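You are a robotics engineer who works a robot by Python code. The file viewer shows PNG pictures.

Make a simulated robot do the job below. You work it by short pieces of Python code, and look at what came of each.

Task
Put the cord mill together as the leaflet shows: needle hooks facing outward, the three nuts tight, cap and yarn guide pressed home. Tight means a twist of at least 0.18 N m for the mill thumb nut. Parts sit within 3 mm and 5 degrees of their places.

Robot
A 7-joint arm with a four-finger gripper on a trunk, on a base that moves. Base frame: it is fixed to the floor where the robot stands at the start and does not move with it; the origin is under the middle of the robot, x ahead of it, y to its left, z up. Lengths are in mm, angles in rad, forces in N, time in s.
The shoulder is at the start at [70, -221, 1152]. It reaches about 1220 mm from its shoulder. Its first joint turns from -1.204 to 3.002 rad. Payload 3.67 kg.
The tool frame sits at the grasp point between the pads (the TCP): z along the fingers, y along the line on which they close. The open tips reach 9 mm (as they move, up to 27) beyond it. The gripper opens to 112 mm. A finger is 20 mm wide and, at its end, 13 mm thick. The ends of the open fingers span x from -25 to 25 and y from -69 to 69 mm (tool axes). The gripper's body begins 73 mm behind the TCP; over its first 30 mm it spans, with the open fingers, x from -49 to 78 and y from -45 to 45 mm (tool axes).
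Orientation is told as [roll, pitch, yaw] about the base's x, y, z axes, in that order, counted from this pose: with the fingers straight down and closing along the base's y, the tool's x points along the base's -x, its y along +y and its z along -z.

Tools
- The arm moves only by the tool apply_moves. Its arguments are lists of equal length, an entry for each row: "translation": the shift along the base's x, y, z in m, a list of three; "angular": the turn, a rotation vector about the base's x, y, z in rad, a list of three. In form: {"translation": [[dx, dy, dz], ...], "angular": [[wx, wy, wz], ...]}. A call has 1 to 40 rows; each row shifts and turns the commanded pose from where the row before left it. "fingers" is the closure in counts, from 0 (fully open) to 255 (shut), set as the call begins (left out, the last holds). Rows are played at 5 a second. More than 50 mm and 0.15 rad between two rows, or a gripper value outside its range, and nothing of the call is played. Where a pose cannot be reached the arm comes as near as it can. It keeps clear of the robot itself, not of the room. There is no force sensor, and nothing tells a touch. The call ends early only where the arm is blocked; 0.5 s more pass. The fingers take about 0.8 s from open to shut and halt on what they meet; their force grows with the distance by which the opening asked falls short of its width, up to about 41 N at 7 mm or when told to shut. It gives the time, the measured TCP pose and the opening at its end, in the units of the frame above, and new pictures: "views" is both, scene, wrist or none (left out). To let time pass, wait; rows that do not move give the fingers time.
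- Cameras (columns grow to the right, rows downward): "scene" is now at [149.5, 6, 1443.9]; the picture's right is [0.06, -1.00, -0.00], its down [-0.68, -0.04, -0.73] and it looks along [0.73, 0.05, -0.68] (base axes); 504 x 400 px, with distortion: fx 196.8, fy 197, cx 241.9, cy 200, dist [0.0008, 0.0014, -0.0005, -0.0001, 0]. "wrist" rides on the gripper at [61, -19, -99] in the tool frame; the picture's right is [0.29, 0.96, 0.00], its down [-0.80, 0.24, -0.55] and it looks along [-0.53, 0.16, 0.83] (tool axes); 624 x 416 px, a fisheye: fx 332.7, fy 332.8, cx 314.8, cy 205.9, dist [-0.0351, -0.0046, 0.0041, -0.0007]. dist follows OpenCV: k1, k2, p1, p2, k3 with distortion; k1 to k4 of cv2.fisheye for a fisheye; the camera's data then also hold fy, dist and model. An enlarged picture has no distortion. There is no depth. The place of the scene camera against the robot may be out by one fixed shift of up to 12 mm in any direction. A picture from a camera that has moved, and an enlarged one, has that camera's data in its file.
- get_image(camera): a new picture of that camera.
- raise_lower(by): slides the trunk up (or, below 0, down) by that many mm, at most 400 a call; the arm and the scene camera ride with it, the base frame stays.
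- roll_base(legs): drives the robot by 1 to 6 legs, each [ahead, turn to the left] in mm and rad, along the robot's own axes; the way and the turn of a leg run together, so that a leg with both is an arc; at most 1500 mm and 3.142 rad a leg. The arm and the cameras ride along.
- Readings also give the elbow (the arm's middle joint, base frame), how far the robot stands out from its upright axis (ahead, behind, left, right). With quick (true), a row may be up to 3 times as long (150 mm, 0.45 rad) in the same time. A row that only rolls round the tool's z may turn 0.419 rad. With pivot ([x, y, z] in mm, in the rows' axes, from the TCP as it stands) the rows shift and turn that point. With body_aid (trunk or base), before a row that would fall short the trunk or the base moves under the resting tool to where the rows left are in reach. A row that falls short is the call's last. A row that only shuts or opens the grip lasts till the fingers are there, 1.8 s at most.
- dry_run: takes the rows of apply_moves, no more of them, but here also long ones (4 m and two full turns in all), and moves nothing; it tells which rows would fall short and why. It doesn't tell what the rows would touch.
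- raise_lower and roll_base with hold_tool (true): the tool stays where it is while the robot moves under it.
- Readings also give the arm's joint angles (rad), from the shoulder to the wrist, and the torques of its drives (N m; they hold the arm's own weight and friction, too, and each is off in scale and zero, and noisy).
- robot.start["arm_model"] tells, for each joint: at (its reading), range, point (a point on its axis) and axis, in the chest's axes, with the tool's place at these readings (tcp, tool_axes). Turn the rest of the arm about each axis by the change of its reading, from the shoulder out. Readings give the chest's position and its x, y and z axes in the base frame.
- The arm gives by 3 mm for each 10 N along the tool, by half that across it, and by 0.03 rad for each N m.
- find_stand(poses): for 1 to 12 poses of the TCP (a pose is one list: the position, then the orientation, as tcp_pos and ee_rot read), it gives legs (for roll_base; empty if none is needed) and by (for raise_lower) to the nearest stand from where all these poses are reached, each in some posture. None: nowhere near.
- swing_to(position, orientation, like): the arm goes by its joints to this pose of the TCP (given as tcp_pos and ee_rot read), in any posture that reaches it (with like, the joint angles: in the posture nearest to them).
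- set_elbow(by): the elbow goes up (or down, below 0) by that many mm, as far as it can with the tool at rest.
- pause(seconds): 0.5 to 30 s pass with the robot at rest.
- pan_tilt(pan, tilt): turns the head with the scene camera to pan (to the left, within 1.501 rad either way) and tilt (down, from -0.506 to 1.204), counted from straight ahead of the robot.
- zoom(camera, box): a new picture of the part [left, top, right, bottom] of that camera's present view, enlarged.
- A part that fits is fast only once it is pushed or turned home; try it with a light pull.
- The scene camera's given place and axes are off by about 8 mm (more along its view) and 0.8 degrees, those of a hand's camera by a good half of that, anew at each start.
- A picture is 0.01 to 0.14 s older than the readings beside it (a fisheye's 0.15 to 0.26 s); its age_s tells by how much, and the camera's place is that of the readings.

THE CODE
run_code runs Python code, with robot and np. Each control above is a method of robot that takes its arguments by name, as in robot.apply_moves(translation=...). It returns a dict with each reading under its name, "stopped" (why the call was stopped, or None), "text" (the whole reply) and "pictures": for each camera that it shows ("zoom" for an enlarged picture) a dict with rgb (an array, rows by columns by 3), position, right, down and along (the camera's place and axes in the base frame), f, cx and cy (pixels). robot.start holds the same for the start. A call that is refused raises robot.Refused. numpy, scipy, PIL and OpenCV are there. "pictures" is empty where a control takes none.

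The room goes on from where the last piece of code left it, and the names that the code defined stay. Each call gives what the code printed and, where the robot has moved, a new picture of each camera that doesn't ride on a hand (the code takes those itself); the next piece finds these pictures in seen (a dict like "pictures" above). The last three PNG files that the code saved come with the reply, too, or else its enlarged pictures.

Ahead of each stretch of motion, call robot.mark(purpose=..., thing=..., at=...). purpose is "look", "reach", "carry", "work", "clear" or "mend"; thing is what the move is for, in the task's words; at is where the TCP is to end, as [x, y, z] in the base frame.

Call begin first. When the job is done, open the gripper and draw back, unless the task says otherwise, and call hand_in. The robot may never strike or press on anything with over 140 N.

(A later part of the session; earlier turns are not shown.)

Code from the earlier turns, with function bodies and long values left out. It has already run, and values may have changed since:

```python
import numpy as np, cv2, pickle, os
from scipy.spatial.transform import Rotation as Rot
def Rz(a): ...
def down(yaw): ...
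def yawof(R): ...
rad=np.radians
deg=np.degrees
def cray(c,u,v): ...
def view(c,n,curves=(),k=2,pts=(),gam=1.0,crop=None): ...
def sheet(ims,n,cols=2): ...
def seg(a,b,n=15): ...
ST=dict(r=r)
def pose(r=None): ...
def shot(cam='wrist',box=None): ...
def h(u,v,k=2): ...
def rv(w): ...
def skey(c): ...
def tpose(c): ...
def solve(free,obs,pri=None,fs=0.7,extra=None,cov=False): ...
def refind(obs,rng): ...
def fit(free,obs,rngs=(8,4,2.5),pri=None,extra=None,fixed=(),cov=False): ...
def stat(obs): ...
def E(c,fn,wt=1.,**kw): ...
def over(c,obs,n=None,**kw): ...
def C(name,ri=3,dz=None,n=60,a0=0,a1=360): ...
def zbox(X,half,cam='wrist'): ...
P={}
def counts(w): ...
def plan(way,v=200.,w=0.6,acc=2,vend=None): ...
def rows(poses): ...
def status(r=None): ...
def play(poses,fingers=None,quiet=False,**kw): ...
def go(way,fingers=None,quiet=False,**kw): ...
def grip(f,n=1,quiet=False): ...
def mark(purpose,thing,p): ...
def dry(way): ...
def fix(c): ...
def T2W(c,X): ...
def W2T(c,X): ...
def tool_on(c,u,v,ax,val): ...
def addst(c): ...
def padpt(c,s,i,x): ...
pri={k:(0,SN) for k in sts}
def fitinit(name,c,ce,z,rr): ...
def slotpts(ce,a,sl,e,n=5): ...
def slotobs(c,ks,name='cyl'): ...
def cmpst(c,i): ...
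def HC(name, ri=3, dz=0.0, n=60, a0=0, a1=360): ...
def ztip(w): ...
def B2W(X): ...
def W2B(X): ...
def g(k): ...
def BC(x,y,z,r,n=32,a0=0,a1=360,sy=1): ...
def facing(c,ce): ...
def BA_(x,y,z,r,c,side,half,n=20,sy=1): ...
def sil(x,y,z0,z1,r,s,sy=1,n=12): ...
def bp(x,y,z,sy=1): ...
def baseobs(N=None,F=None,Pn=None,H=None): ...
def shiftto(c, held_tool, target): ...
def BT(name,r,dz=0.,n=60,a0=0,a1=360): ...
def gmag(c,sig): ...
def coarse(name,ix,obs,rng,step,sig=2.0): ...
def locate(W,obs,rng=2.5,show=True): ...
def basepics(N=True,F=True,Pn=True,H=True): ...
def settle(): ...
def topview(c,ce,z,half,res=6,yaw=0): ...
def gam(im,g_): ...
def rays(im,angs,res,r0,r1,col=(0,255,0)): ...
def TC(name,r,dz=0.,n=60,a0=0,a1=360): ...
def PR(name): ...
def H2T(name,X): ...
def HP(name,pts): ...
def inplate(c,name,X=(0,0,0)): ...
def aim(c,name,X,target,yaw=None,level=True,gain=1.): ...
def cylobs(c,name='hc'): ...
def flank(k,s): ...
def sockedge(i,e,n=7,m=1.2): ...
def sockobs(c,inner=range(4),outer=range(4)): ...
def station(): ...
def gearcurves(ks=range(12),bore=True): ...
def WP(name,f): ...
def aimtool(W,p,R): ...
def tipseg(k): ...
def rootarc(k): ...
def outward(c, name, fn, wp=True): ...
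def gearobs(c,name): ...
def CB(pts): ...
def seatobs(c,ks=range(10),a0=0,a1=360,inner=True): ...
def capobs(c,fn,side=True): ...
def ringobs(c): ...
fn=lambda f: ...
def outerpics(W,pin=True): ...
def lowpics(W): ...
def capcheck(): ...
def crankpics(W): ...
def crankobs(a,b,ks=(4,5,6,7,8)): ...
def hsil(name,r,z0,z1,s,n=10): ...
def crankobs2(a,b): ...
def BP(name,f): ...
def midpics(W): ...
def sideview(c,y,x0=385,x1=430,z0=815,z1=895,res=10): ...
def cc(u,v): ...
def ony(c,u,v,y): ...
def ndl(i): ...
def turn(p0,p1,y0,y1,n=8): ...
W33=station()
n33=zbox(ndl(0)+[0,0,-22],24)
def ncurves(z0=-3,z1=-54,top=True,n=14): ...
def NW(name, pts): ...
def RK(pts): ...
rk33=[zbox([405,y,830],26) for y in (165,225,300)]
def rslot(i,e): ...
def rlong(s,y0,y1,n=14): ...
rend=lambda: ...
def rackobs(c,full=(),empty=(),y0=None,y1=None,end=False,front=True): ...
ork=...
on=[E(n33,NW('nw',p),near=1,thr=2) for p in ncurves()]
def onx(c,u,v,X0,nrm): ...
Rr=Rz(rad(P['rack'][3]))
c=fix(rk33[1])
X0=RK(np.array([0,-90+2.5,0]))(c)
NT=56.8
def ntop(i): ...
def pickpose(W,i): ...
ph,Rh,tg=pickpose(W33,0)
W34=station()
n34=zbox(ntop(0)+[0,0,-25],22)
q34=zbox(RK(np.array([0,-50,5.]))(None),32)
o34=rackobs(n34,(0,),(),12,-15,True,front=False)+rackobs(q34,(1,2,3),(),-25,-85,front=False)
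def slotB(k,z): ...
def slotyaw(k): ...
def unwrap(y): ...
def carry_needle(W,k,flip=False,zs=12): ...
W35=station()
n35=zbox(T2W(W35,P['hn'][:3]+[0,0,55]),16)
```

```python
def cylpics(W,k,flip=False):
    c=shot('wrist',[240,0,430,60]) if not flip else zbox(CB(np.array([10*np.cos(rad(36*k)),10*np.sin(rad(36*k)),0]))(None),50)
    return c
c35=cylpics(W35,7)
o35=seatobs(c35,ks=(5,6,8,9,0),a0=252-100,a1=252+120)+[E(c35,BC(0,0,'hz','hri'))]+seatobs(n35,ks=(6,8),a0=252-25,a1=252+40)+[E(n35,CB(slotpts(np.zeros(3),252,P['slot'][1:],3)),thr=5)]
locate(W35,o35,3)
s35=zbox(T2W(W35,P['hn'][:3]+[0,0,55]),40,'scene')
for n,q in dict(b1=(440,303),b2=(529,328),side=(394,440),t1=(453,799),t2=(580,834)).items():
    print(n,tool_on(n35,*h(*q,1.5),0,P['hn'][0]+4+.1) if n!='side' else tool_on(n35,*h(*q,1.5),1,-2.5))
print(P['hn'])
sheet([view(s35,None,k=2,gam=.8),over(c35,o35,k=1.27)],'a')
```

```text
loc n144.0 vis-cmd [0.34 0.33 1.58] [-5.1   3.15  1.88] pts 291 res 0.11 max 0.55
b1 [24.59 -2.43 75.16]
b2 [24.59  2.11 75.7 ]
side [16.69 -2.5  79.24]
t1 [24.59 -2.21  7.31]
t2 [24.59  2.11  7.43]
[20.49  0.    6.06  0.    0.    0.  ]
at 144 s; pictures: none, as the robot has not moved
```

View /workdir/runs/start0/a.png

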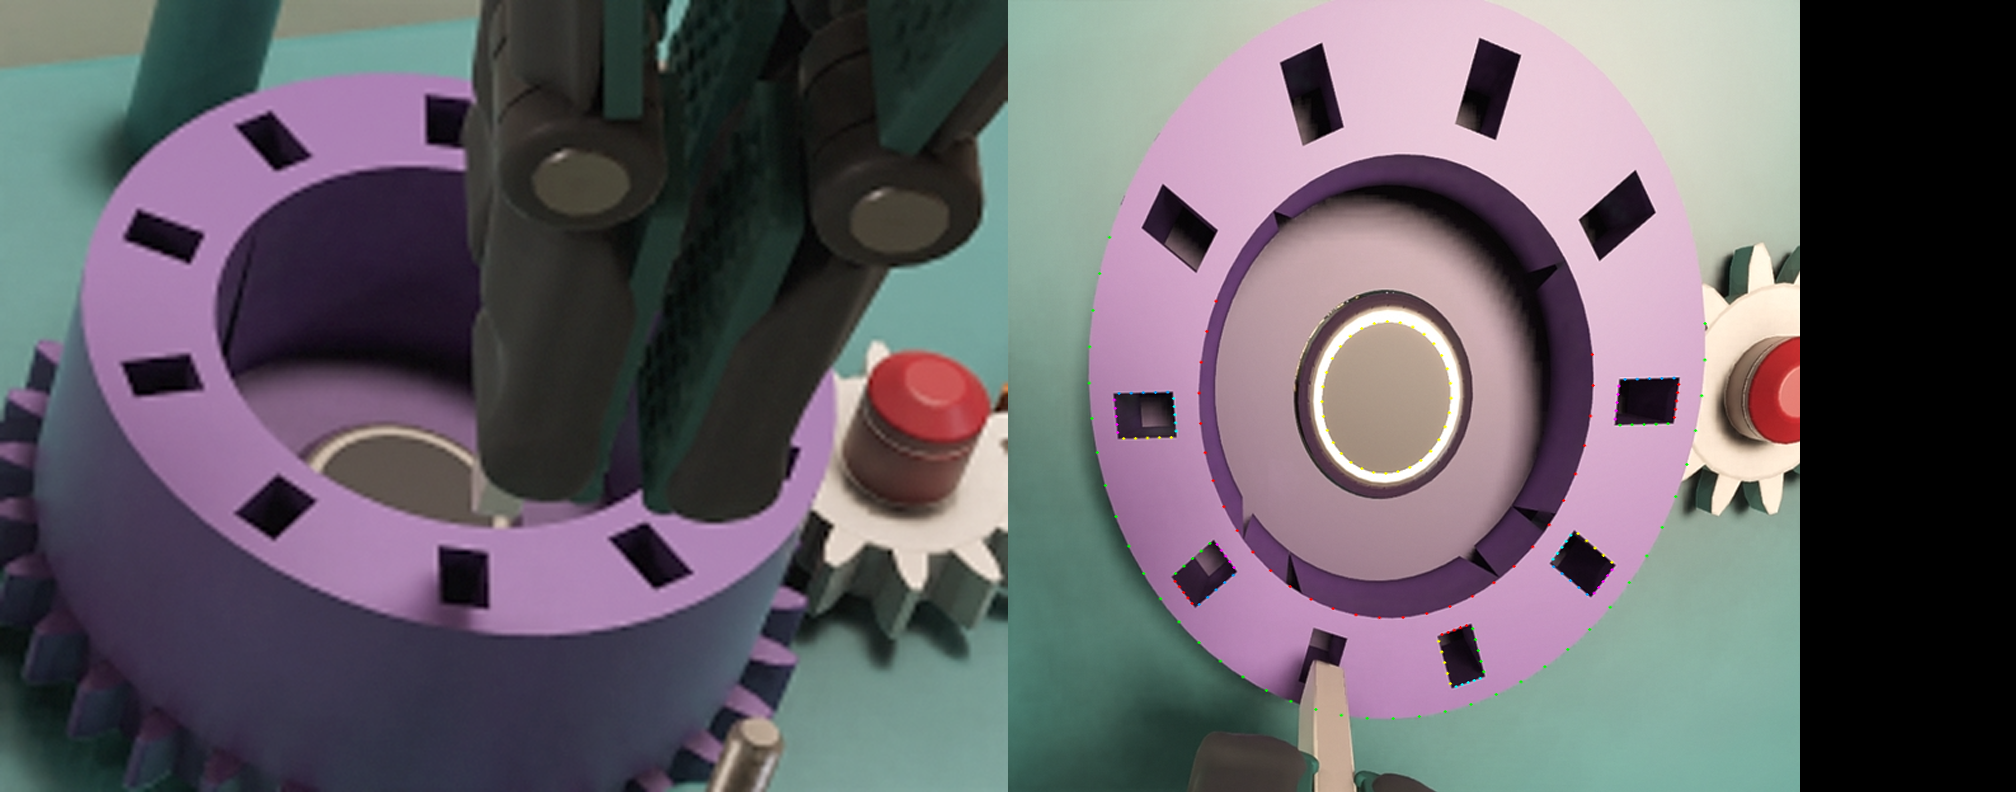

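```python
sv=P['st'].copy()
os_=seatobs(s35,ks=(3,4,5,6,7,8),a0=110,a1=300,inner=False)
coarse('st',[0,1],os_,6,.3);print(fit(['st'],os_,(3,2),{'st':(sv,5.)})[:3],P['st'])
cur=[HP('hn',seg([4,-2.5,-L],[4,2.5,-L],6))(s35) for L in (66,69.3,72.5)]
im=view(fix(s35),None,cur,k=8,crop=(205,225,295,310),gam=.8);P['st']=sv
fix(n35);Rs=Rz(rad(P['B'][3]+252));X0=CB(np.array([37*np.cos(rad(252)),37*np.sin(rad(252)),0]))(None)
def slotc(u,v,ax,val):
    o,d=cray(n35,u,v);o=(o-X0)@Rs;d=d@Rs;return o+d*(val-o[ax])/d[ax]
print('top corner',slotc(*h(541,236,1.5),2,0),'floor corner',slotc(*h(486,273,1.5),1,2.87),slotc(*h(486,273,1.5),0,4.36),slotc(*h(486,273,1.5),0,-4.36))
sheet([im,view(n35,None,k=4,crop=(230,120,400,310),gam=.6)],'a')
print(inplate(W35,'hn',[0,0,-69.3]),W2B(X0))
```

```text
[(40, 0.2), (5, 0.93), (5, 0.36)] [-5.52  6.23  3.91]
top corner [-4.34  2.93  0.  ] floor corner [  3.92   2.87 -28.06] [  4.36   3.04 -30.26] [-4.36 -0.32 13.06]
(array([-12.05, -35.86,  66.83]), array([-0.99, -2.21]), np.float64(-107.87972488915017)) [-11.84 -35.21  49.  ]
at 144 s; pictures: a.png
```

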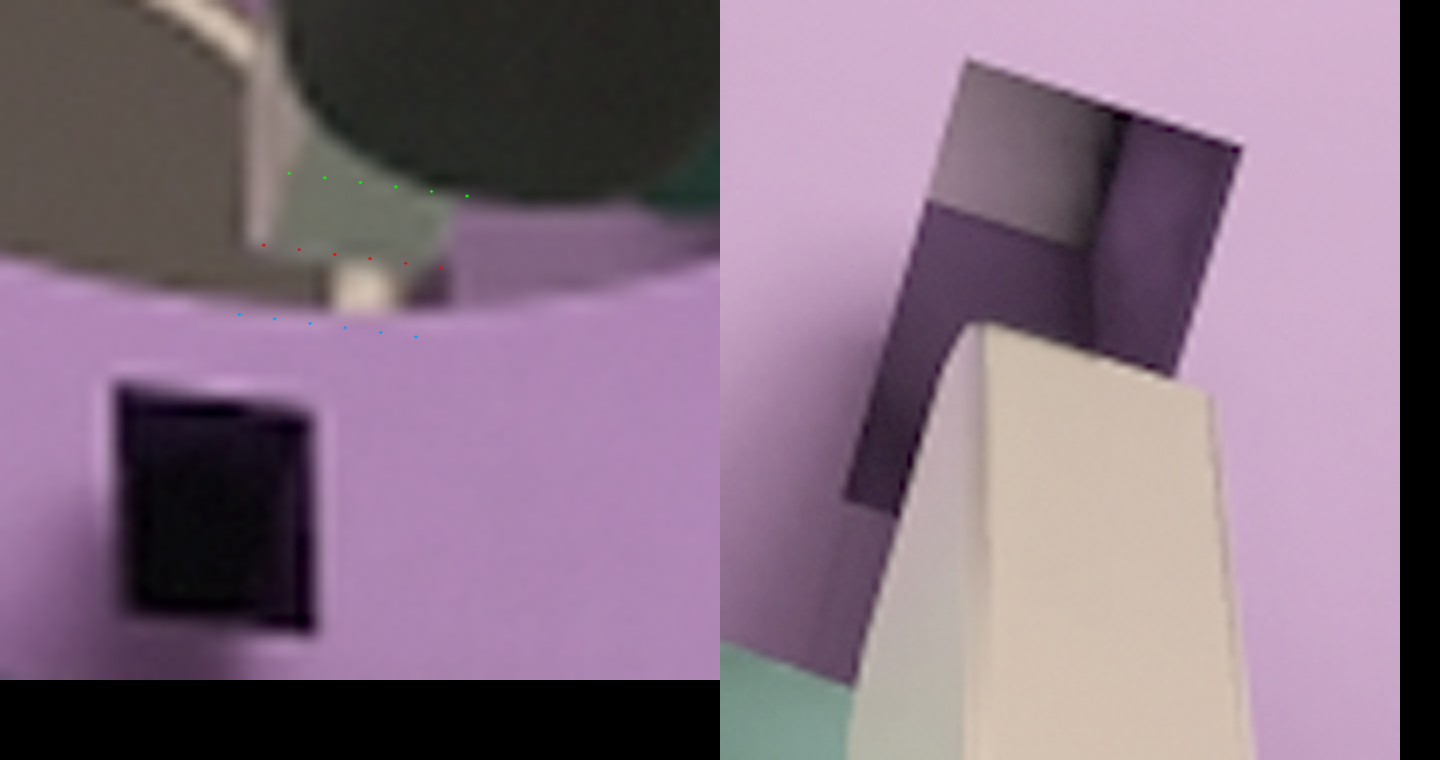

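```python
LIB9=r'''
NLEN=71.4
def needleobs(c,flip=False):
    nh=lambda:P['nh'][0]
    if not flip:
        return [E(c,HP('hn',lambda:seg([-3.9,nh(),-34],[-3.9,nh(),-68],14)),thr=3),E(c,HP('hn',lambda:seg([3.9,-nh(),-50],[3.9,-nh(),-68],10)),thr=2,near=.5),
                E(c,HP('hn',seg([-4,-1.7,-69.4],[-4,1.7,-69.4],6)),thr=3,wt=1.5),E(c,HP('hn',seg([-4,-1.6,-1.3],[-4,1.6,-1.3],5)),thr=1.5,near=.5)]
    return [E(c,HP('hn',lambda:seg([3.9,-nh(),-58],[3.9,-nh(),-68],8)),thr=3),E(c,HP('hn',lambda:seg([-3.9,nh(),-50],[-3.9,nh(),-68],10)),thr=2,near=.5),
            E(c,HP('hn',seg([4,-1.7,-69.4],[4,1.7,-69.4],6)),thr=3,wt=1.5),E(c,HP('hn',seg([10,-1.7,-41.3],[10,1.7,-41.3],5)),thr=1.5,near=.5)]
def inslot(W,k,z=-NLEN):
    q,t,y=inplate(W,'hn',[0,0,z]); Rs=Rz(rad(slotyaw(k))); e=(q-W2B(slotB(k,0)))@Rs
    return e,t@Rs[:2,:2],(y-slotyaw(k)+180)%360-180
def see_needle(k,flip=False,first=False,save='a',rng=2.5):
    W=station(); a=36*k; c=cylpics(W,k,flip); n=zbox(T2W(W,P['hn'][:3]+[0,0,52]),17)
    vis=[(k+j)%10 for j in ((-2,-1,1,2,3) if not flip else (-3,-2,2,3,4,5,6)) if (k+j)%10 not in DONE]
    if not flip: o=seatobs(c,ks=vis,a0=a-100,a1=a+120)+[E(c,BC(0,0,'hz','hri'))]+seatobs(n,ks=(),a0=a-25,a1=a+40)
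    else: o=seatobs(c,ks=vis,a0=a-100,a1=a+100)+seatobs(n,ks=(),a0=a-25,a1=a+25)
    key=skey(W); coarse(key,[0,1,2],o,rng,.25); fit([key],o,(4,2.5),{key:pri[key]})
    on=needleobs(n,flip)
    h0=P['hn'].copy()
    if first: coarse('hn',[0,1,4],on,[1.5,.5,30],[.1,.1,3],1.2); h0[[0,4]]=P['hn'][[0,4]]
    fit([('hn',[0,1,3,4])],on,(3,2),{'hn':(h0,np.array([1,.15,1,4,15,1]))})
    hgt=inslot(W,k)[0][2]
    if hgt>0:
        ot=[E(n,CB(slotpts(np.zeros(3),a,P['slot'][1:],e,7)),thr=6,wt=1.5) for e in ((3,0) if not flip else (1,2))]
        if hgt>7: ot.append(E(n,CB(slotpts(np.zeros(3),a,P['slot'][1:],2 if not flip else 0,14)[-5:]),thr=6,wt=1.5))
        y0=P['cB'].copy()
        fit([('cB',[5])],ot+o,(6,3),{'cB':(y0,np.array([1,1,1,1,1,1.5]))}); o=o+ot
        s=fit([key,('cB',[5])],o,(2.5,2),{key:pri[key],'cB':(y0,np.array([1,1,1,1,1,1.5]))})
    e,t,y=inslot(W,k); s=stat(o); m=[x[1] for x in s if x[1] is not None]
    print('k',k,'foot rad/tan/z',e,'tilt',t,'yaw %.2f'%y,'| hn',P['hn'],stat(on),'cyl %.2f'%P['cB'][5],'res %.2f max %.2f'%(np.median(m),max(m)),'v-c',tpose(W)[0]-W['cp'])
    IM.append(over(n,o+on,k=1)); W['pics']=(c,n); W['o']=W['o']; W['obs']=(o,on)
    return W,e,t
def toward(W,k,z,gain=.7):
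    """command that puts the foot over the slot at height z; part of the tilt is taken out"""
    ph,Rh=aim(W,'hn',[0,0,-NLEN],W2B(slotB(k,z)),yaw=slotyaw(k))
    w=Rot.from_matrix(Rh@W['cR'].T).as_rotvec()*gain; p,Rt=tpose(W)
    pn=slotB(k,z)-rv(w)@Rt@H2T('hn',[0,0,-NLEN])
    return W['cp']+pn-p, rv(w)@W['cR']
'''
open('lib9.py','w').write(LIB9);exec(LIB9)
DONE=[];IM=[];P['nh']=np.array([2.42]);P['NL']=np.array([NLEN])
W,e,t=see_needle(7,first=True)
ph,Rh=toward(W,7,1.8)
go([([ph[0],ph[1],ST['cp'][2]-2.5],Rh,12),(ph,None,22)],quiet=True);settle()
W,e,t=see_needle(7)
sheet(IM,'a')
```

```text
k 7 foot rad/tan/z [ 0.49 -0.2  15.72] tilt [3.22 0.74] yaw 0.11 | hn [20.63 -0.13  6.06  0.93  0.82  0.  ] [(14, 0.62), (10, 0.48), (6, 0.15), (5, 0.04)] cyl 0.05 res 0.11 max 0.44 v-c [0.32 0.28 1.57]
k 7 foot rad/tan/z [ 0.23 -0.36  1.6 ] tilt [2.79 0.43] yaw 0.11 | hn [20.62 -0.19  6.06 -0.05  1.11  0.  ] [(13, 0.35), (10, 0.25), (6, 0.06), (5, 0.05)] cyl 0.03 res 0.08 max 1.90 v-c [0.01 0.62 1.34]
at 146 s; pictures: scene, a.png
```

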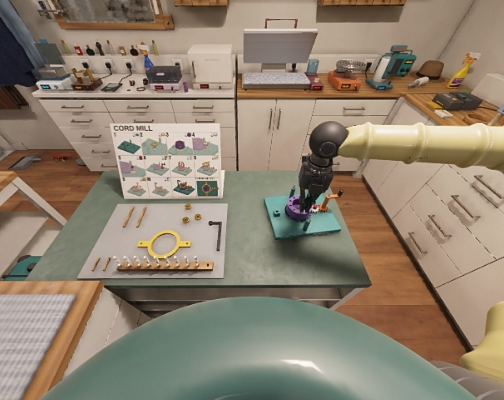

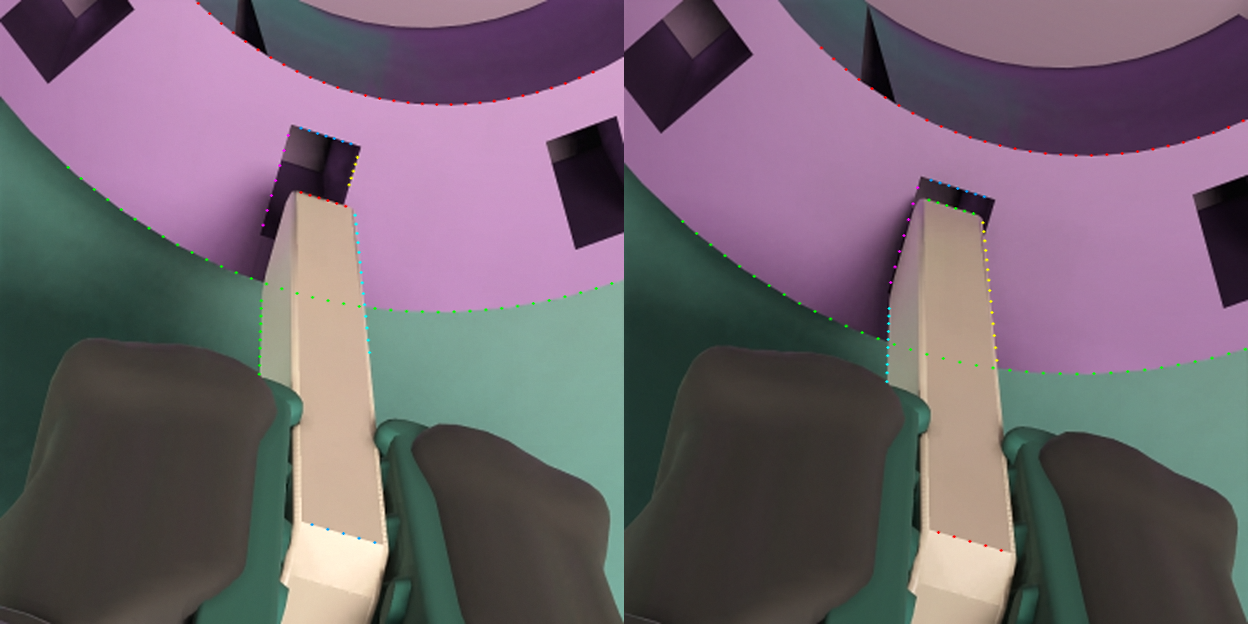

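```python
IM=[]
ph,Rh=toward(W,7,-4.5,gain=0)
go([([ph[0],ph[1],ST['cp'][2]-.2],Rh,2),(ph,None,10)],acc=1,quiet=True);settle();status()
W,e,t=see_needle(7)
sheet(IM,'a')
```

```text
t 147.8 p [ 557.09 -206.55  946.8 ] yaw 169.7 err [0.58 0.08 2.48] mrad [-4.7  1.2  3.7] w 5.1 j [1.888, 1.005, 1.253, 2.279, 1.665, 1.428, 1.417] tq [32.52, -5.63, 17.22, -0.61, -0.27, -0.07, -0.08] 
k 7 foot rad/tan/z [-0.09  0.16 -3.68] tilt [-2.65 -2.05] yaw 0.04 | hn [20.63 -0.16  6.06 -1.1  -4.63  0.  ] [(13, 0.29), (10, 0.14), (6, 0.12), (5, 0.06)] cyl 0.03 res 0.08 max 0.51 v-c [0.49 0.6  2.16]
at 148 s; pictures: scene, a.png
```

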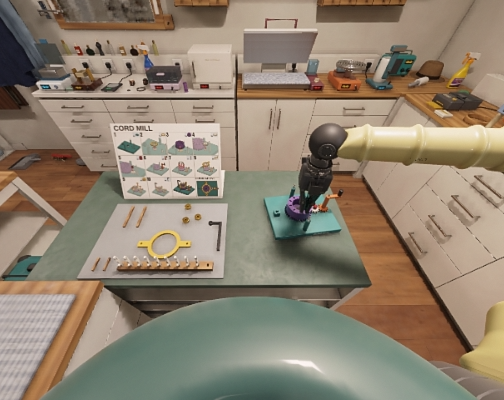

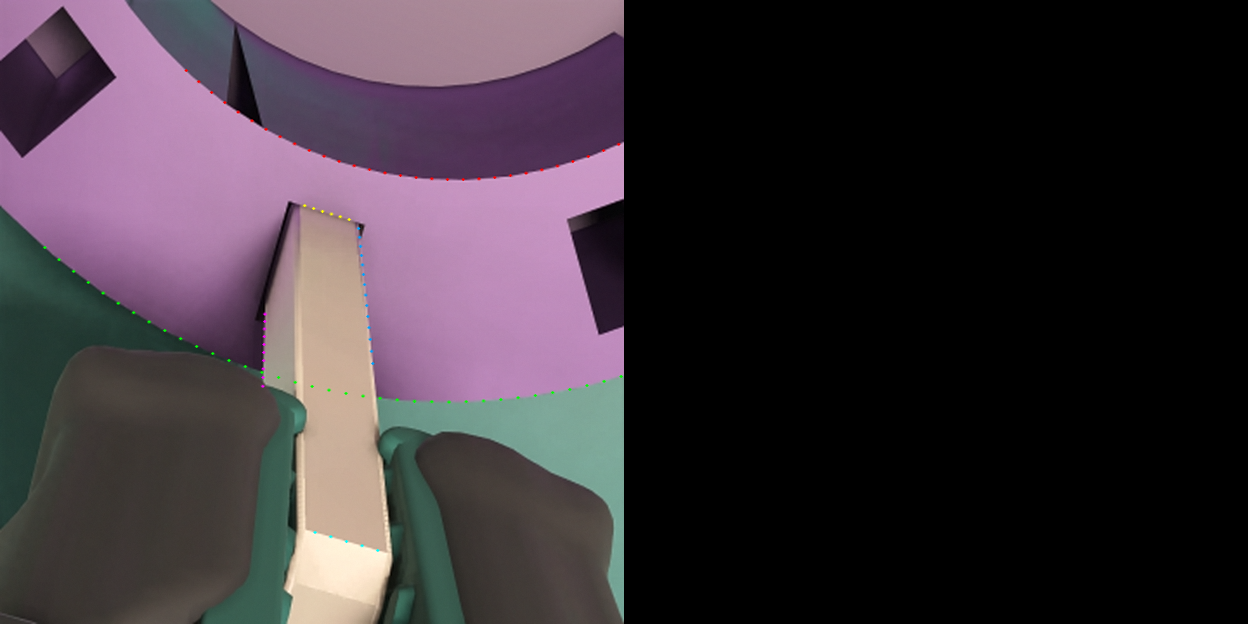

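```python
P['hn'][3:5]=[0,1.1]
LIB9=LIB9.replace("""    h0=P['hn'].copy()
""","""    h0=P['hn'].copy()
    if inslot(W,k)[0][2]<-1: on=on[3:]; fit([('hn',[2])],on,(6,3),{'hn':(h0,np.ones(6))}); on=[]
""").replace("    fit([('hn',[0,1,3,4])],on,(3,2),","    if on: fit([('hn',[0,1,3,4])],on,(3,2),")
open('lib9.py','w').write(LIB9);exec(LIB9)
IM=[]
ph,Rh=toward(W,7,-31,gain=0);ph[:2]=ST['cp'][:2]
go([(ph,None,28)],quiet=True);settle();status()
W,e,t=see_needle(7)
sheet(IM+[view(zbox(slotB(7,10),40,'scene'),None,k=1.24,gam=.8)],'a')
```

```text
t 149.9 p [ 556.39 -207.19  919.3 ] yaw 169.7 err [-0.11 -0.56  2.3 ] mrad [-5.  -0.8  3.7] w 5.1 j [1.859, 1.002, 1.225, 2.281, 1.62, 1.393, 1.426] tq [30.05, -6.15, 15.91, 0.26, -0.38, 0.13, -0.01] 
k 7 foot rad/tan/z [ -0.53  -0.2  -29.86] tilt [3.96 1.22] yaw 0.21 | hn [20.63 -0.16  6.05  0.    1.1   0.  ] [] cyl 0.03 res 0.12 max 0.50 v-c [0.46 0.67 3.27]
at 150 s; pictures: scene, a.png
```

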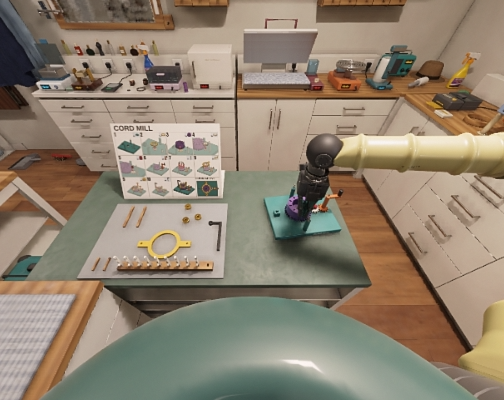

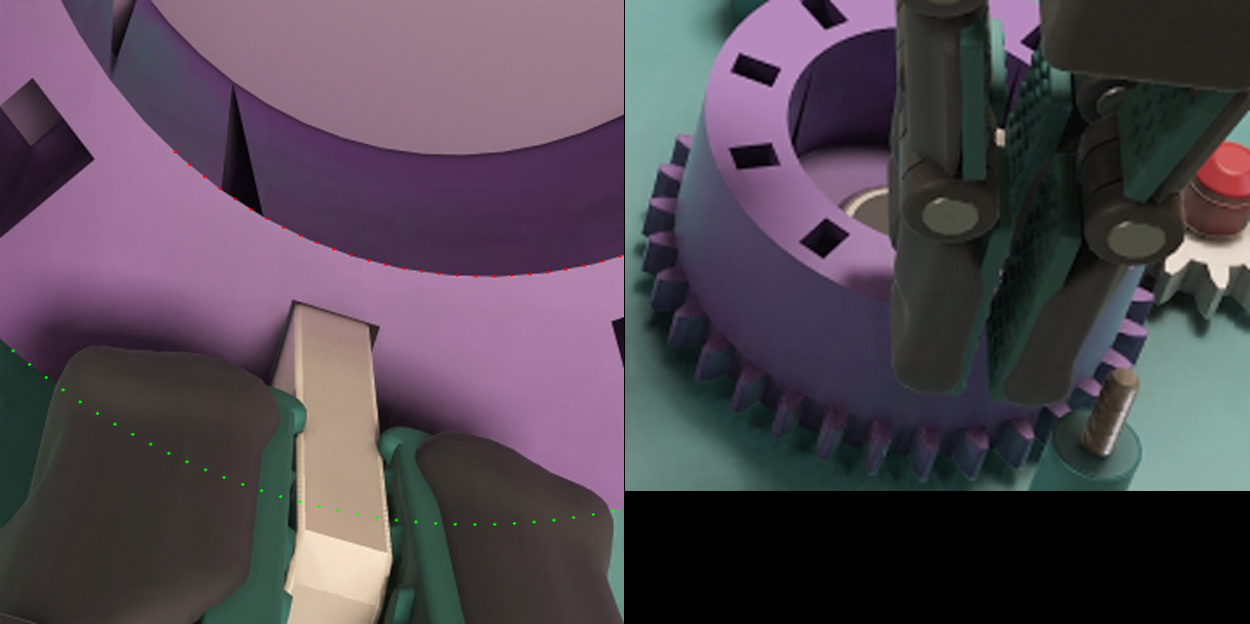

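```python
LIB10=r'''
def see_rack(i,flip=False,rng=2.5,hover=True):
    W=station(); n=zbox(ntop(i)+[0,0,-28 if hover else -32],26); q=zbox(RK(np.array([0,-30.*i-(12 if i<8 else -30),0]))(None),62)
    e_near=0 if flip else 2; o=[]
    for j in range(max(0,i-2),min(10,i+3)):
        if j<i: es=range(4)
        elif j==i: es=(e_near,1 if flip else 3)
        else: es=(e_near,1)
        o+=[E(n if j==i else q,RK(rslot(j,e)),near=.7,thr=3) for e in es]
    o+=[E(q,RK(rlong(1 if flip else -1,min(12,-30*i+55),max(-282,-30*i-65),24)),near=.5)]
    if hover: o+=[E(q,RK(rlong(-1 if flip else 1,min(12,-30*i+55),max(-282,-30*i+10),10)),near=.5)]
    k=skey(W); coarse(k,[0,1,2],o,rng,.2,1.3); s=fit([k],o,(3,2),{k:pri[k]}); m=[x[1] for x in s if x[1] is not None]
    print('rack',i,'top in tool',W2T(W,ntop(i)),'v-c',tpose(W)[0]-W['cp'],'v-read',P[k][:3]-pri[k][0][:3],'pts',sum(x[0] for x in s),'res %.2f'%np.median(m))
    top=[RK(seg([x,-2.5,NT-1.6],[x,2.5,NT-1.6],3)+[0,-30*i,0])(n) for x in (-4,4)]
    IM.append(view(n,None,[x['fn'](n) for x in o if x['c'] is n]+top,k=1)); W['pics']=(n,q); W['obs']=o
    return W
def pickpose(W,i,flip=False):
    Rg=down(rad(P['rack'][3]+(180 if flip else 0)));tg=ntop(i)-Rg@[20,0,ztip(5)-20]
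    ph,Rh=aimtool(W,tg,Rg);return ph,rv(.6*Rot.from_matrix(Rh@W['cR'].T).as_rotvec())@W['cR'],tg
def leave_and_reach(i,flip=False):
    p=ST['cp'].copy(); y0=unwrap(deg(yawof(ST['cR']))); mark('clear','needle',p+[0,0,40])
    grip(counts(9.5),quiet=True)
    y1=unwrap(P['rack'][3]+(180 if flip else 0)); Rg=down(rad(y1)); tg=ntop(i)-Rg@[20,0,ztip(5)-20]
    go([(p+[0,0,26],None,60),(p+[0,0,55],None,130)],quiet=True)
    mark('reach','needle',tg); tg=tg-[.5,.2,1.5]
    a=np.array([p[0]-20,p[1]+35,990.]); b=tg+[14,-24,85]
    go([(a,down(rad(y0+(y1-y0)*.1)),170),((a+b)/2,down(rad(y0+(y1-y0)*.55)),200),(b,Rg,200),(tg+[0,0,66],None,110),(tg+[0,0,37],None,80)],fingers=counts(14),acc=3,w=.73,quiet=True);settle()
    return see_rack(i,flip)
def pick(W,i,flip=False):
    ph,Rh,tg=pickpose(W,i,flip); mark('reach','needle',tg)
    go([(ph+[0,0,28],Rh,50),(ph,None,50)],quiet=True); grip(255,n=3,quiet=True)
    W=see_rack(i,flip,hover=False); print('w',ST['r']['grip_width'])
    P['hn']=np.r_[W2T(W,ntop(i)),0,0,180 if flip else 0]; P['hn'][1]=-.15
    return W
'''
open('lib10.py','w').write(LIB10);exec(LIB10)
DONE=[7];IM=[]
W=leave_and_reach(1,True);status()
sheet(IM+[over(W['pics'][1],W['obs'],k=1),view(zbox(B2W([0,0,60]),55,'scene'),None,k=1.24,gam=.9)],'a')
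```

```text
rack 1 top in tool [22.19 -1.26 44.69] v-c [2.61 1.45 2.13] v-read [1.14 0.96 0.08] pts 76 res 0.21
t 159.4 p [424.23 141.48 927.  ] yaw -0.7 err [0.7  0.23 1.72] mrad [-2.  -3.  -2.4] w 14.0 j [1.716, 0.234, 1.471, 2.231, 1.641, 1.435, -1.147] tq [38.97, 2.97, 17.59, 0.1, -0.26, 0.09, 0.13]
at 159 s; pictures: scene, a.png
```

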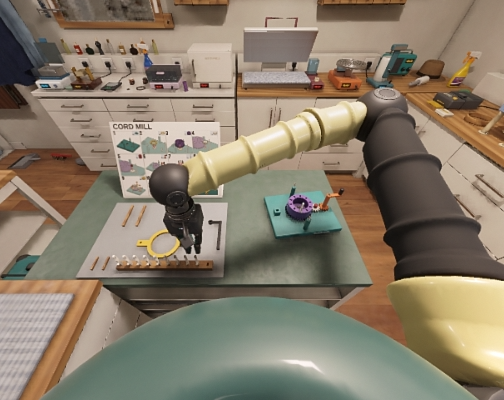

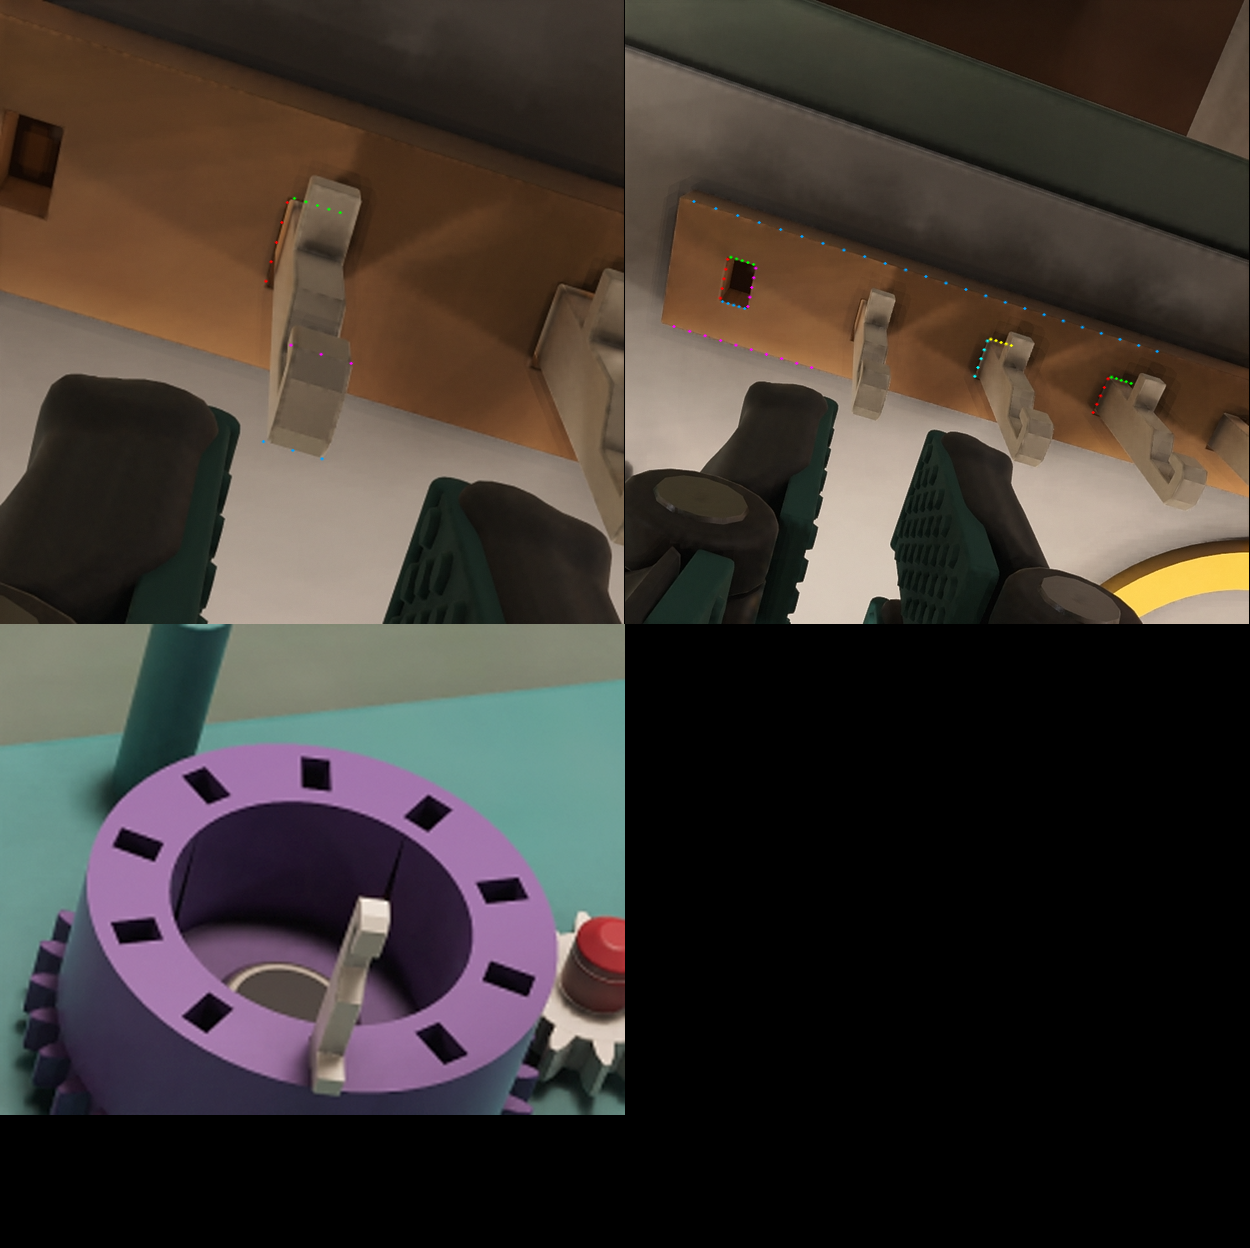

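```python
IM=[]
W=pick(W,1,True);print(P['hn'])
carry_needle(W,4,True,zs=14)
Wx=station();n=zbox(T2W(Wx,P['hn'][:3]+[0,0,52]),17)
on=needleobs(n,True)
sheet(IM+[over(n,on,k=1),view(Wx,None,k=1),view(cylpics(Wx,4,True),None,k=1)],'a')
```

```text
rack 1 top in tool [20.67  0.14  6.46] v-c [3.28 1.42 1.53] v-read [0.97 1.38 0.07] pts 66 res 0.37
w 5.2
[ 20.67  -0.15   6.46   0.     0.   180.  ]
t 169.2 p [ 621.08 -201.62  964.8 ] yaw -118.5 err [0.93 0.52 1.69] mrad [-0.4 -3.3  3.6] w 5.2 j [1.859, 0.944, 1.326, 2.128, 1.705, 1.471, 0.08] tq [35.85, -5.64, 18.7, -1.35, -0.23, 0.11, -0.03]
at 169 s; pictures: scene, a.png
```

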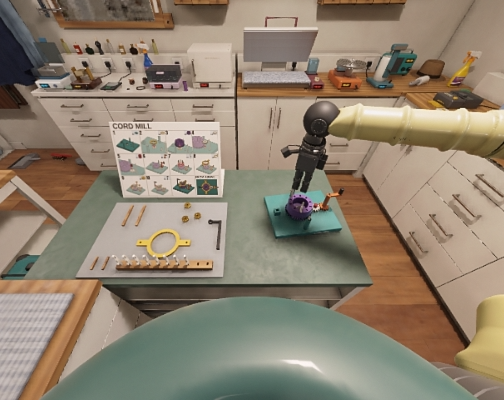

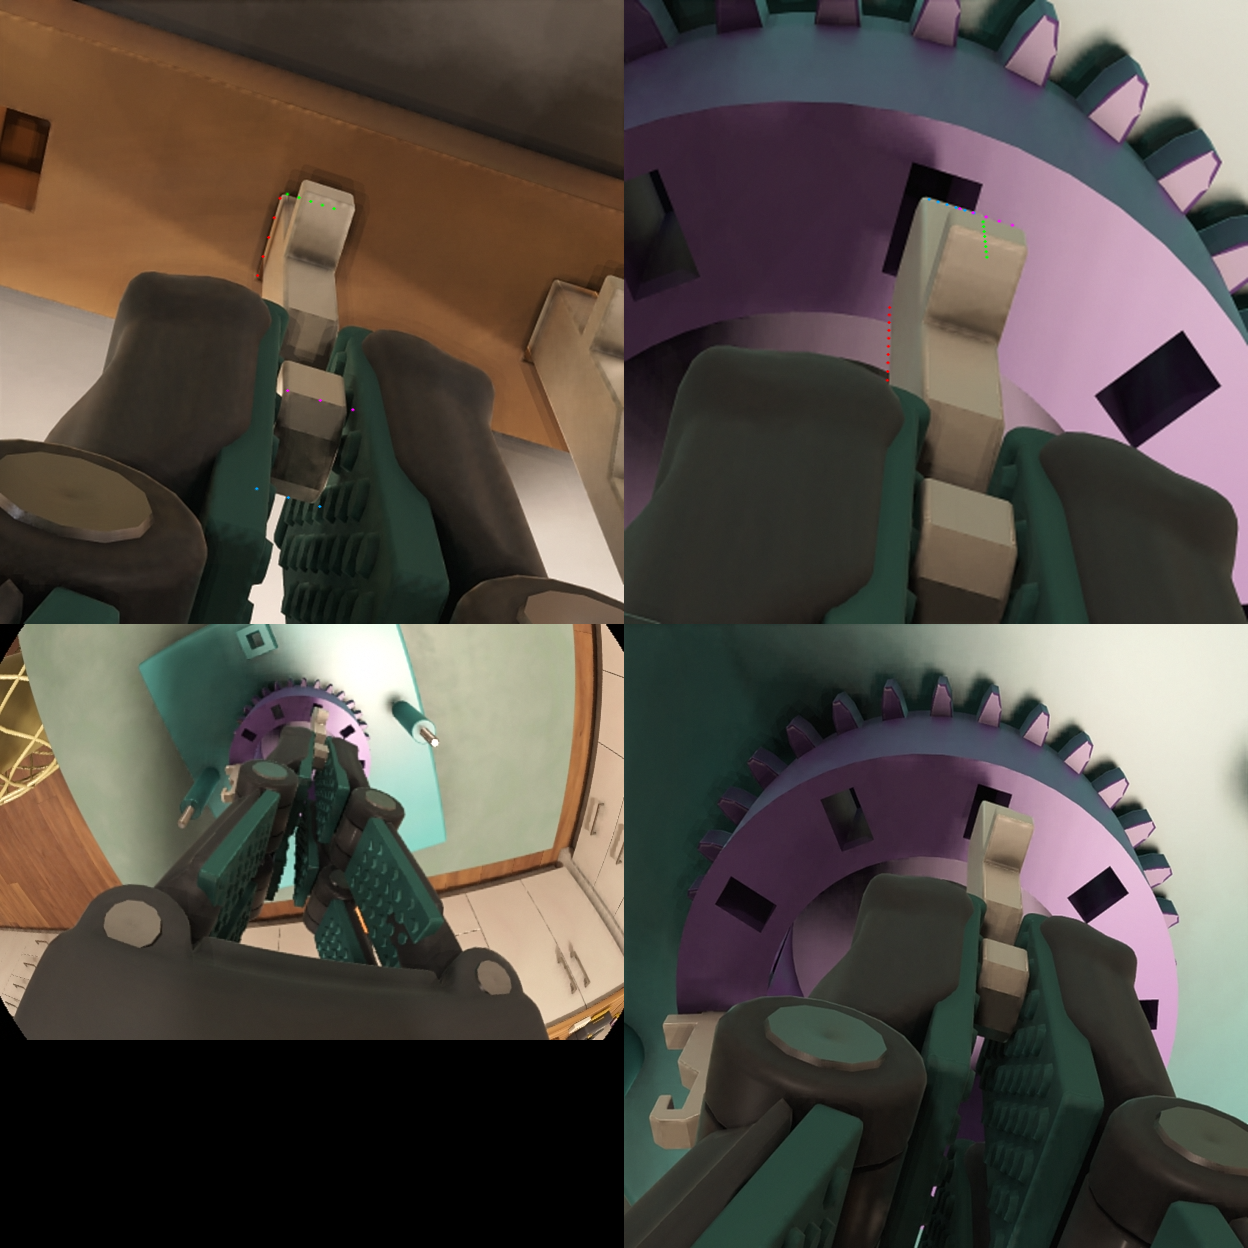

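```python
old=LIB9[LIB9.index("    return [E(c,HP('hn',lambda:seg([3.9,-nh(),-58]"):LIB9.index("def inslot")]
LIB9=LIB9.replace(old,"""    return [E(c,HP('hn',lambda:seg([-3.9,nh(),-50],[-3.9,nh(),-68],10)),thr=2,near=.5),E(c,HP('hn',lambda:seg([4.8,-nh(),-36.6],[9.2,-nh(),-36.6],8)),thr=3),
            E(c,HP('hn',seg([4,0,-69.4],[4,1.8,-69.4],4)),thr=3,wt=1.5),E(c,HP('hn',seg([10,-1.7,-41.3],[10,-.3,-41.3],4)),thr=3),E(c,HP('hn',seg([4,-1.6,-8.4],[4,1.6,-8.4],5)),thr=2,near=.5)]
""").replace("else (-3,-2,2,3,4,5,6))","else (-1,1,2))").replace("else: o=seatobs(c,ks=vis,a0=a-100,a1=a+100)+seatobs(n,ks=(),a0=a-25,a1=a+25)","else: o=seatobs(c,ks=vis,a0=a-90,a1=a+90,inner=False)+seatobs(n,ks=(),a0=a-25,a1=a+40,inner=False)+[E(n,CB(circ([0,0,0],28.93,12,a+10,a+35)))]+baseobs(F=zbox(B2W([0,80,55]),26))")
open('lib9.py','w').write(LIB9);exec(LIB9)
IM=[]
W,e,t=see_needle(4,True,first=True)
if abs(e[0])<3 and abs(e[1])<3:
    ph,Rh=toward(W,4,1.8)
    go([([ph[0],ph[1],ST['cp'][2]-2.5],Rh,12),(ph,None,22)],quiet=True);settle()
    W,e,t=see_needle(4,True)
sheet(IM,'a')
```

```text
k 4 foot rad/tan/z [ 1.35  0.07 13.16] tilt [-6.2   3.78] yaw 0.10 | hn [ 20.6   -0.03   6.46  -0.37   2.3  180.  ] [(10, 0.1), (8, 0.28), (4, 0.14), (4, 1.4), (5, 0.06)] cyl -0.18 res 0.21 max 0.60 v-c [1.31 1.23 0.58]
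k 4 foot rad/tan/z [ 0.37 -0.11  2.62] tilt [-5.97  3.48] yaw 0.07 | hn [ 20.6    0.     6.46   0.12   2.32 180.  ] [(10, 0.11), (8, 0.38), (4, 0.09), (4, 1.51), (5, 0.04)] cyl -0.17 res 0.11 max 0.50 v-c [1.25 1.31 1.31]
at 171 s; pictures: scene, a.png
```

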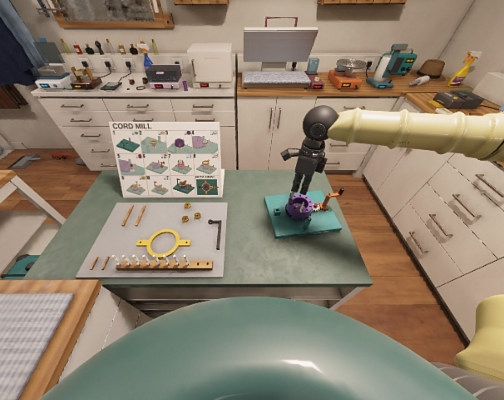

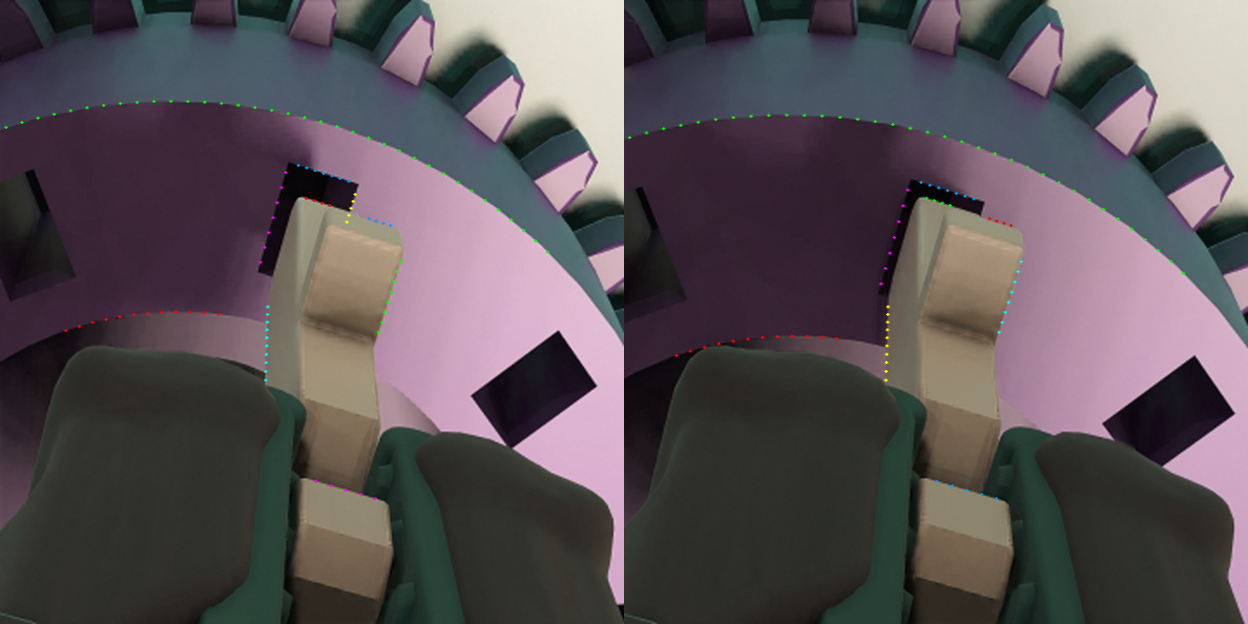

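```python
LIB11=r'''
def zest():
    # height of the hand over its command, from the two readings at hand
    return (pose()[0]-ST['cp'])[2]
def insert(W,k,flip=False):
    ph,Rh=toward(W,k,-5.,gain=0); base=(tpose(W)[0]-W['cp'])[2]+.4
    d=np.linalg.norm((ph-ST['cp'])[:2])
    go(([([ph[0],ph[1],ST['cp'][2]-.3],Rh,2)] if d>.12 else [])+[(ph,Rh,12)],acc=1,quiet=True)
    lag=zest()-base; print('entry lag %.1f'%lag)
    if lag>2.3:
        settle(); W2,e,t=see_needle(k,flip,rng=4)
        if e[2]>-2.5: print('NOT IN'); return W2,False
    go([(ph-[0,0,25.3],None,30)],quiet=True); settle()
    W,e,t=see_needle(k,flip); ok=e[2]<-28.5
    if ok: DONE.append(k)
    return W,ok
'''
open('lib11.py','w').write(LIB11);exec(LIB11)
IM=[]
W,ok=insert(W,4,True);print(ok,DONE);status()
sheet(IM,'a')
```

```text
entry lag -0.5
k 4 foot rad/tan/z [  0.15  -0.5  -29.64] tilt [-5.66  4.07] yaw 0.20 | hn [ 20.6    0.     6.45   0.12   2.32 180.  ] [] cyl -0.17 res 0.65 max 1.85 v-c [1.77 1.22 1.97]
True [7, 4]
t 175.1 p [ 621.43 -202.97  919.8 ] yaw -118.5 err [1.82 0.45 0.89] mrad [ 2.1 -7.7  4.7] w 5.2 j [1.801, 0.946, 1.3, 2.131, 1.637, 1.428, 0.087] tq [35.69, -3.83, 17.81, 0.32, -0.32, 0.1, 0.02]
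at 175 s; pictures: scene, a.png
```

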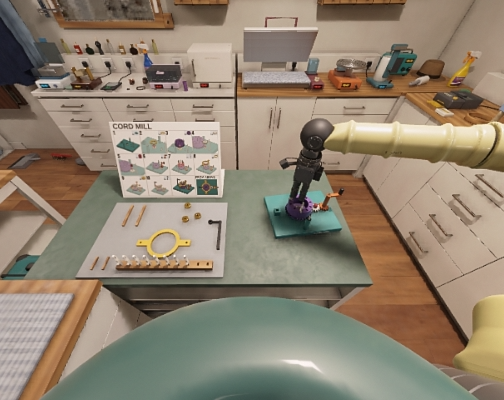

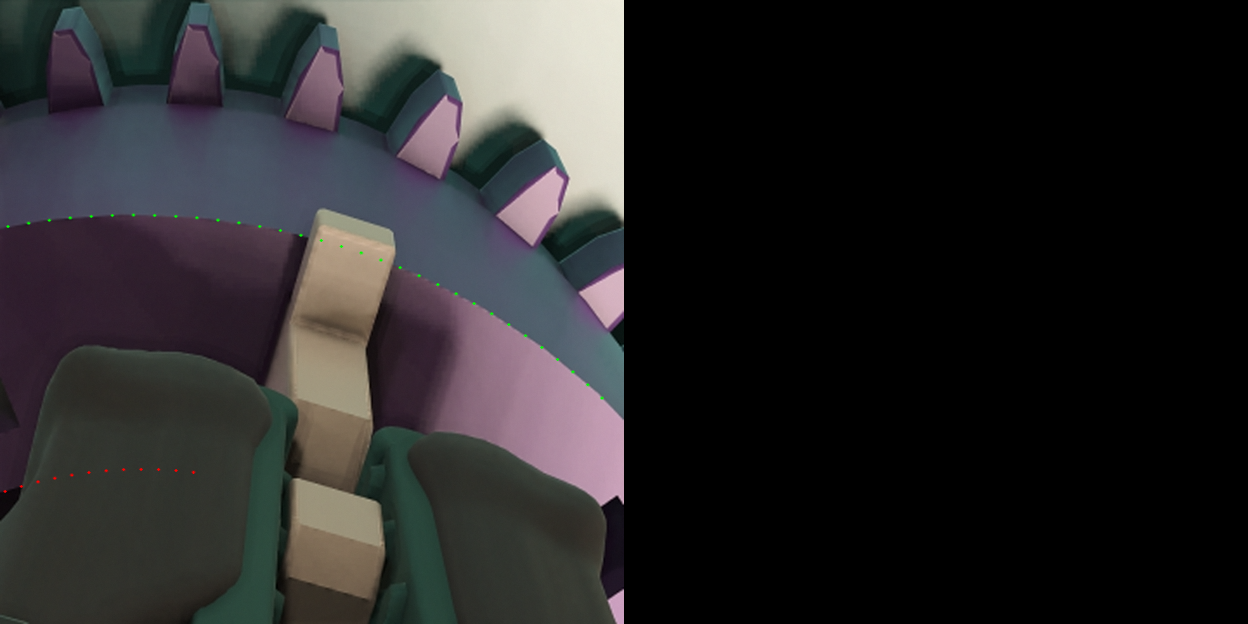

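```python
LIB12=r'''
def do_needle(i,k):
    W=leave_and_reach(i); e=W2T(W,ntop(i)); assert np.hypot(e[0]-20,e[1])<4 and 38<e[2]<50,'hover off'
    W=pick(W,i); assert 4.5<ST['r']['grip_width']<5.8,'grip'
    carry_needle(W,k,zs=11)
    W,e,t=see_needle(k,first=True); assert np.hypot(*e[:2])<3.5 and e[2]>5 and np.abs(t).max()<30,'foot off'
    ph,Rh=toward(W,k,1.8)
    go([([ph[0],ph[1],ST['cp'][2]-2.],Rh,12),(ph,None,22)],quiet=True);settle()
    W,e,t=see_needle(k); assert np.hypot(*e[:2])<1.5,'foot off 2'
    W,ok=insert(W,k); ST['W']=W; print('seated',ok,DONE,'t',ST['r']['time_s']); assert ok
'''
open('lib12.py','w').write(LIB12);exec(LIB12)
IM=[]
try: do_needle(2,5)
finally: sheet([cv2.resize(i,(416,416)) for i in IM],'a',3)
```

```text
rack 2 top in tool [18.6   1.52 45.38] v-c [1.79 1.69 2.73] v-read [ 0.49 -0.13  0.23] pts 98 res 0.21
rack 2 top in tool [19.97 -0.23  5.93] v-c [1.83 1.47 1.62] v-read [1.12 0.1  0.51] pts 92 res 0.18
w 5.2
t 190.8 p [ 606.76 -157.87  961.5 ] yaw 97.4 err [1.97 2.08 1.92] mrad [-1.1  2.7  1.1] w 5.2 j [2.019, 0.831, 1.114, 2.152, 1.765, 1.319, 2.665] tq [34.82, -6.31, 18.8, -2.05, -0.28, 0.12, -0.03] 
k 5 foot rad/tan/z [ 1.98 -0.41 10.82] tilt [ 7.63 -3.15] yaw 0.62 | hn [19.85 -0.17  5.93 -0.05  5.15  0.  ] [(14, 0.12), (9, 0.26), (6, 0.16), (5, 0.03)] cyl -0.65 res 0.11 max 0.90 v-c [1.8  2.7  1.27]
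k 5 foot rad/tan/z [ 0.27 -0.03  2.29] tilt [-1.67 -2.45] yaw 0.13 | hn [19.85 -0.18  5.93 -0.25  5.59  0.  ] [(14, 0.16), (9, 0.24), (6, 0.06), (5, 0.06)] cyl -0.75 res 0.08 max 0.94 v-c [2.07 2.69 1.85]
entry lag -0.3
k 5 foot rad/tan/z [ -0.17   0.55 -30.13] tilt [-0.39 -2.12] yaw 0.10 | hn [19.85 -0.18  5.94 -0.25  5.59  0.  ] [] cyl -0.75 res 0.18 max 1.36 v-c [1.51 2.55 1.99]
seated True [7, 4, 5] t 196.0
at 196 s; pictures: scene, a.png
```

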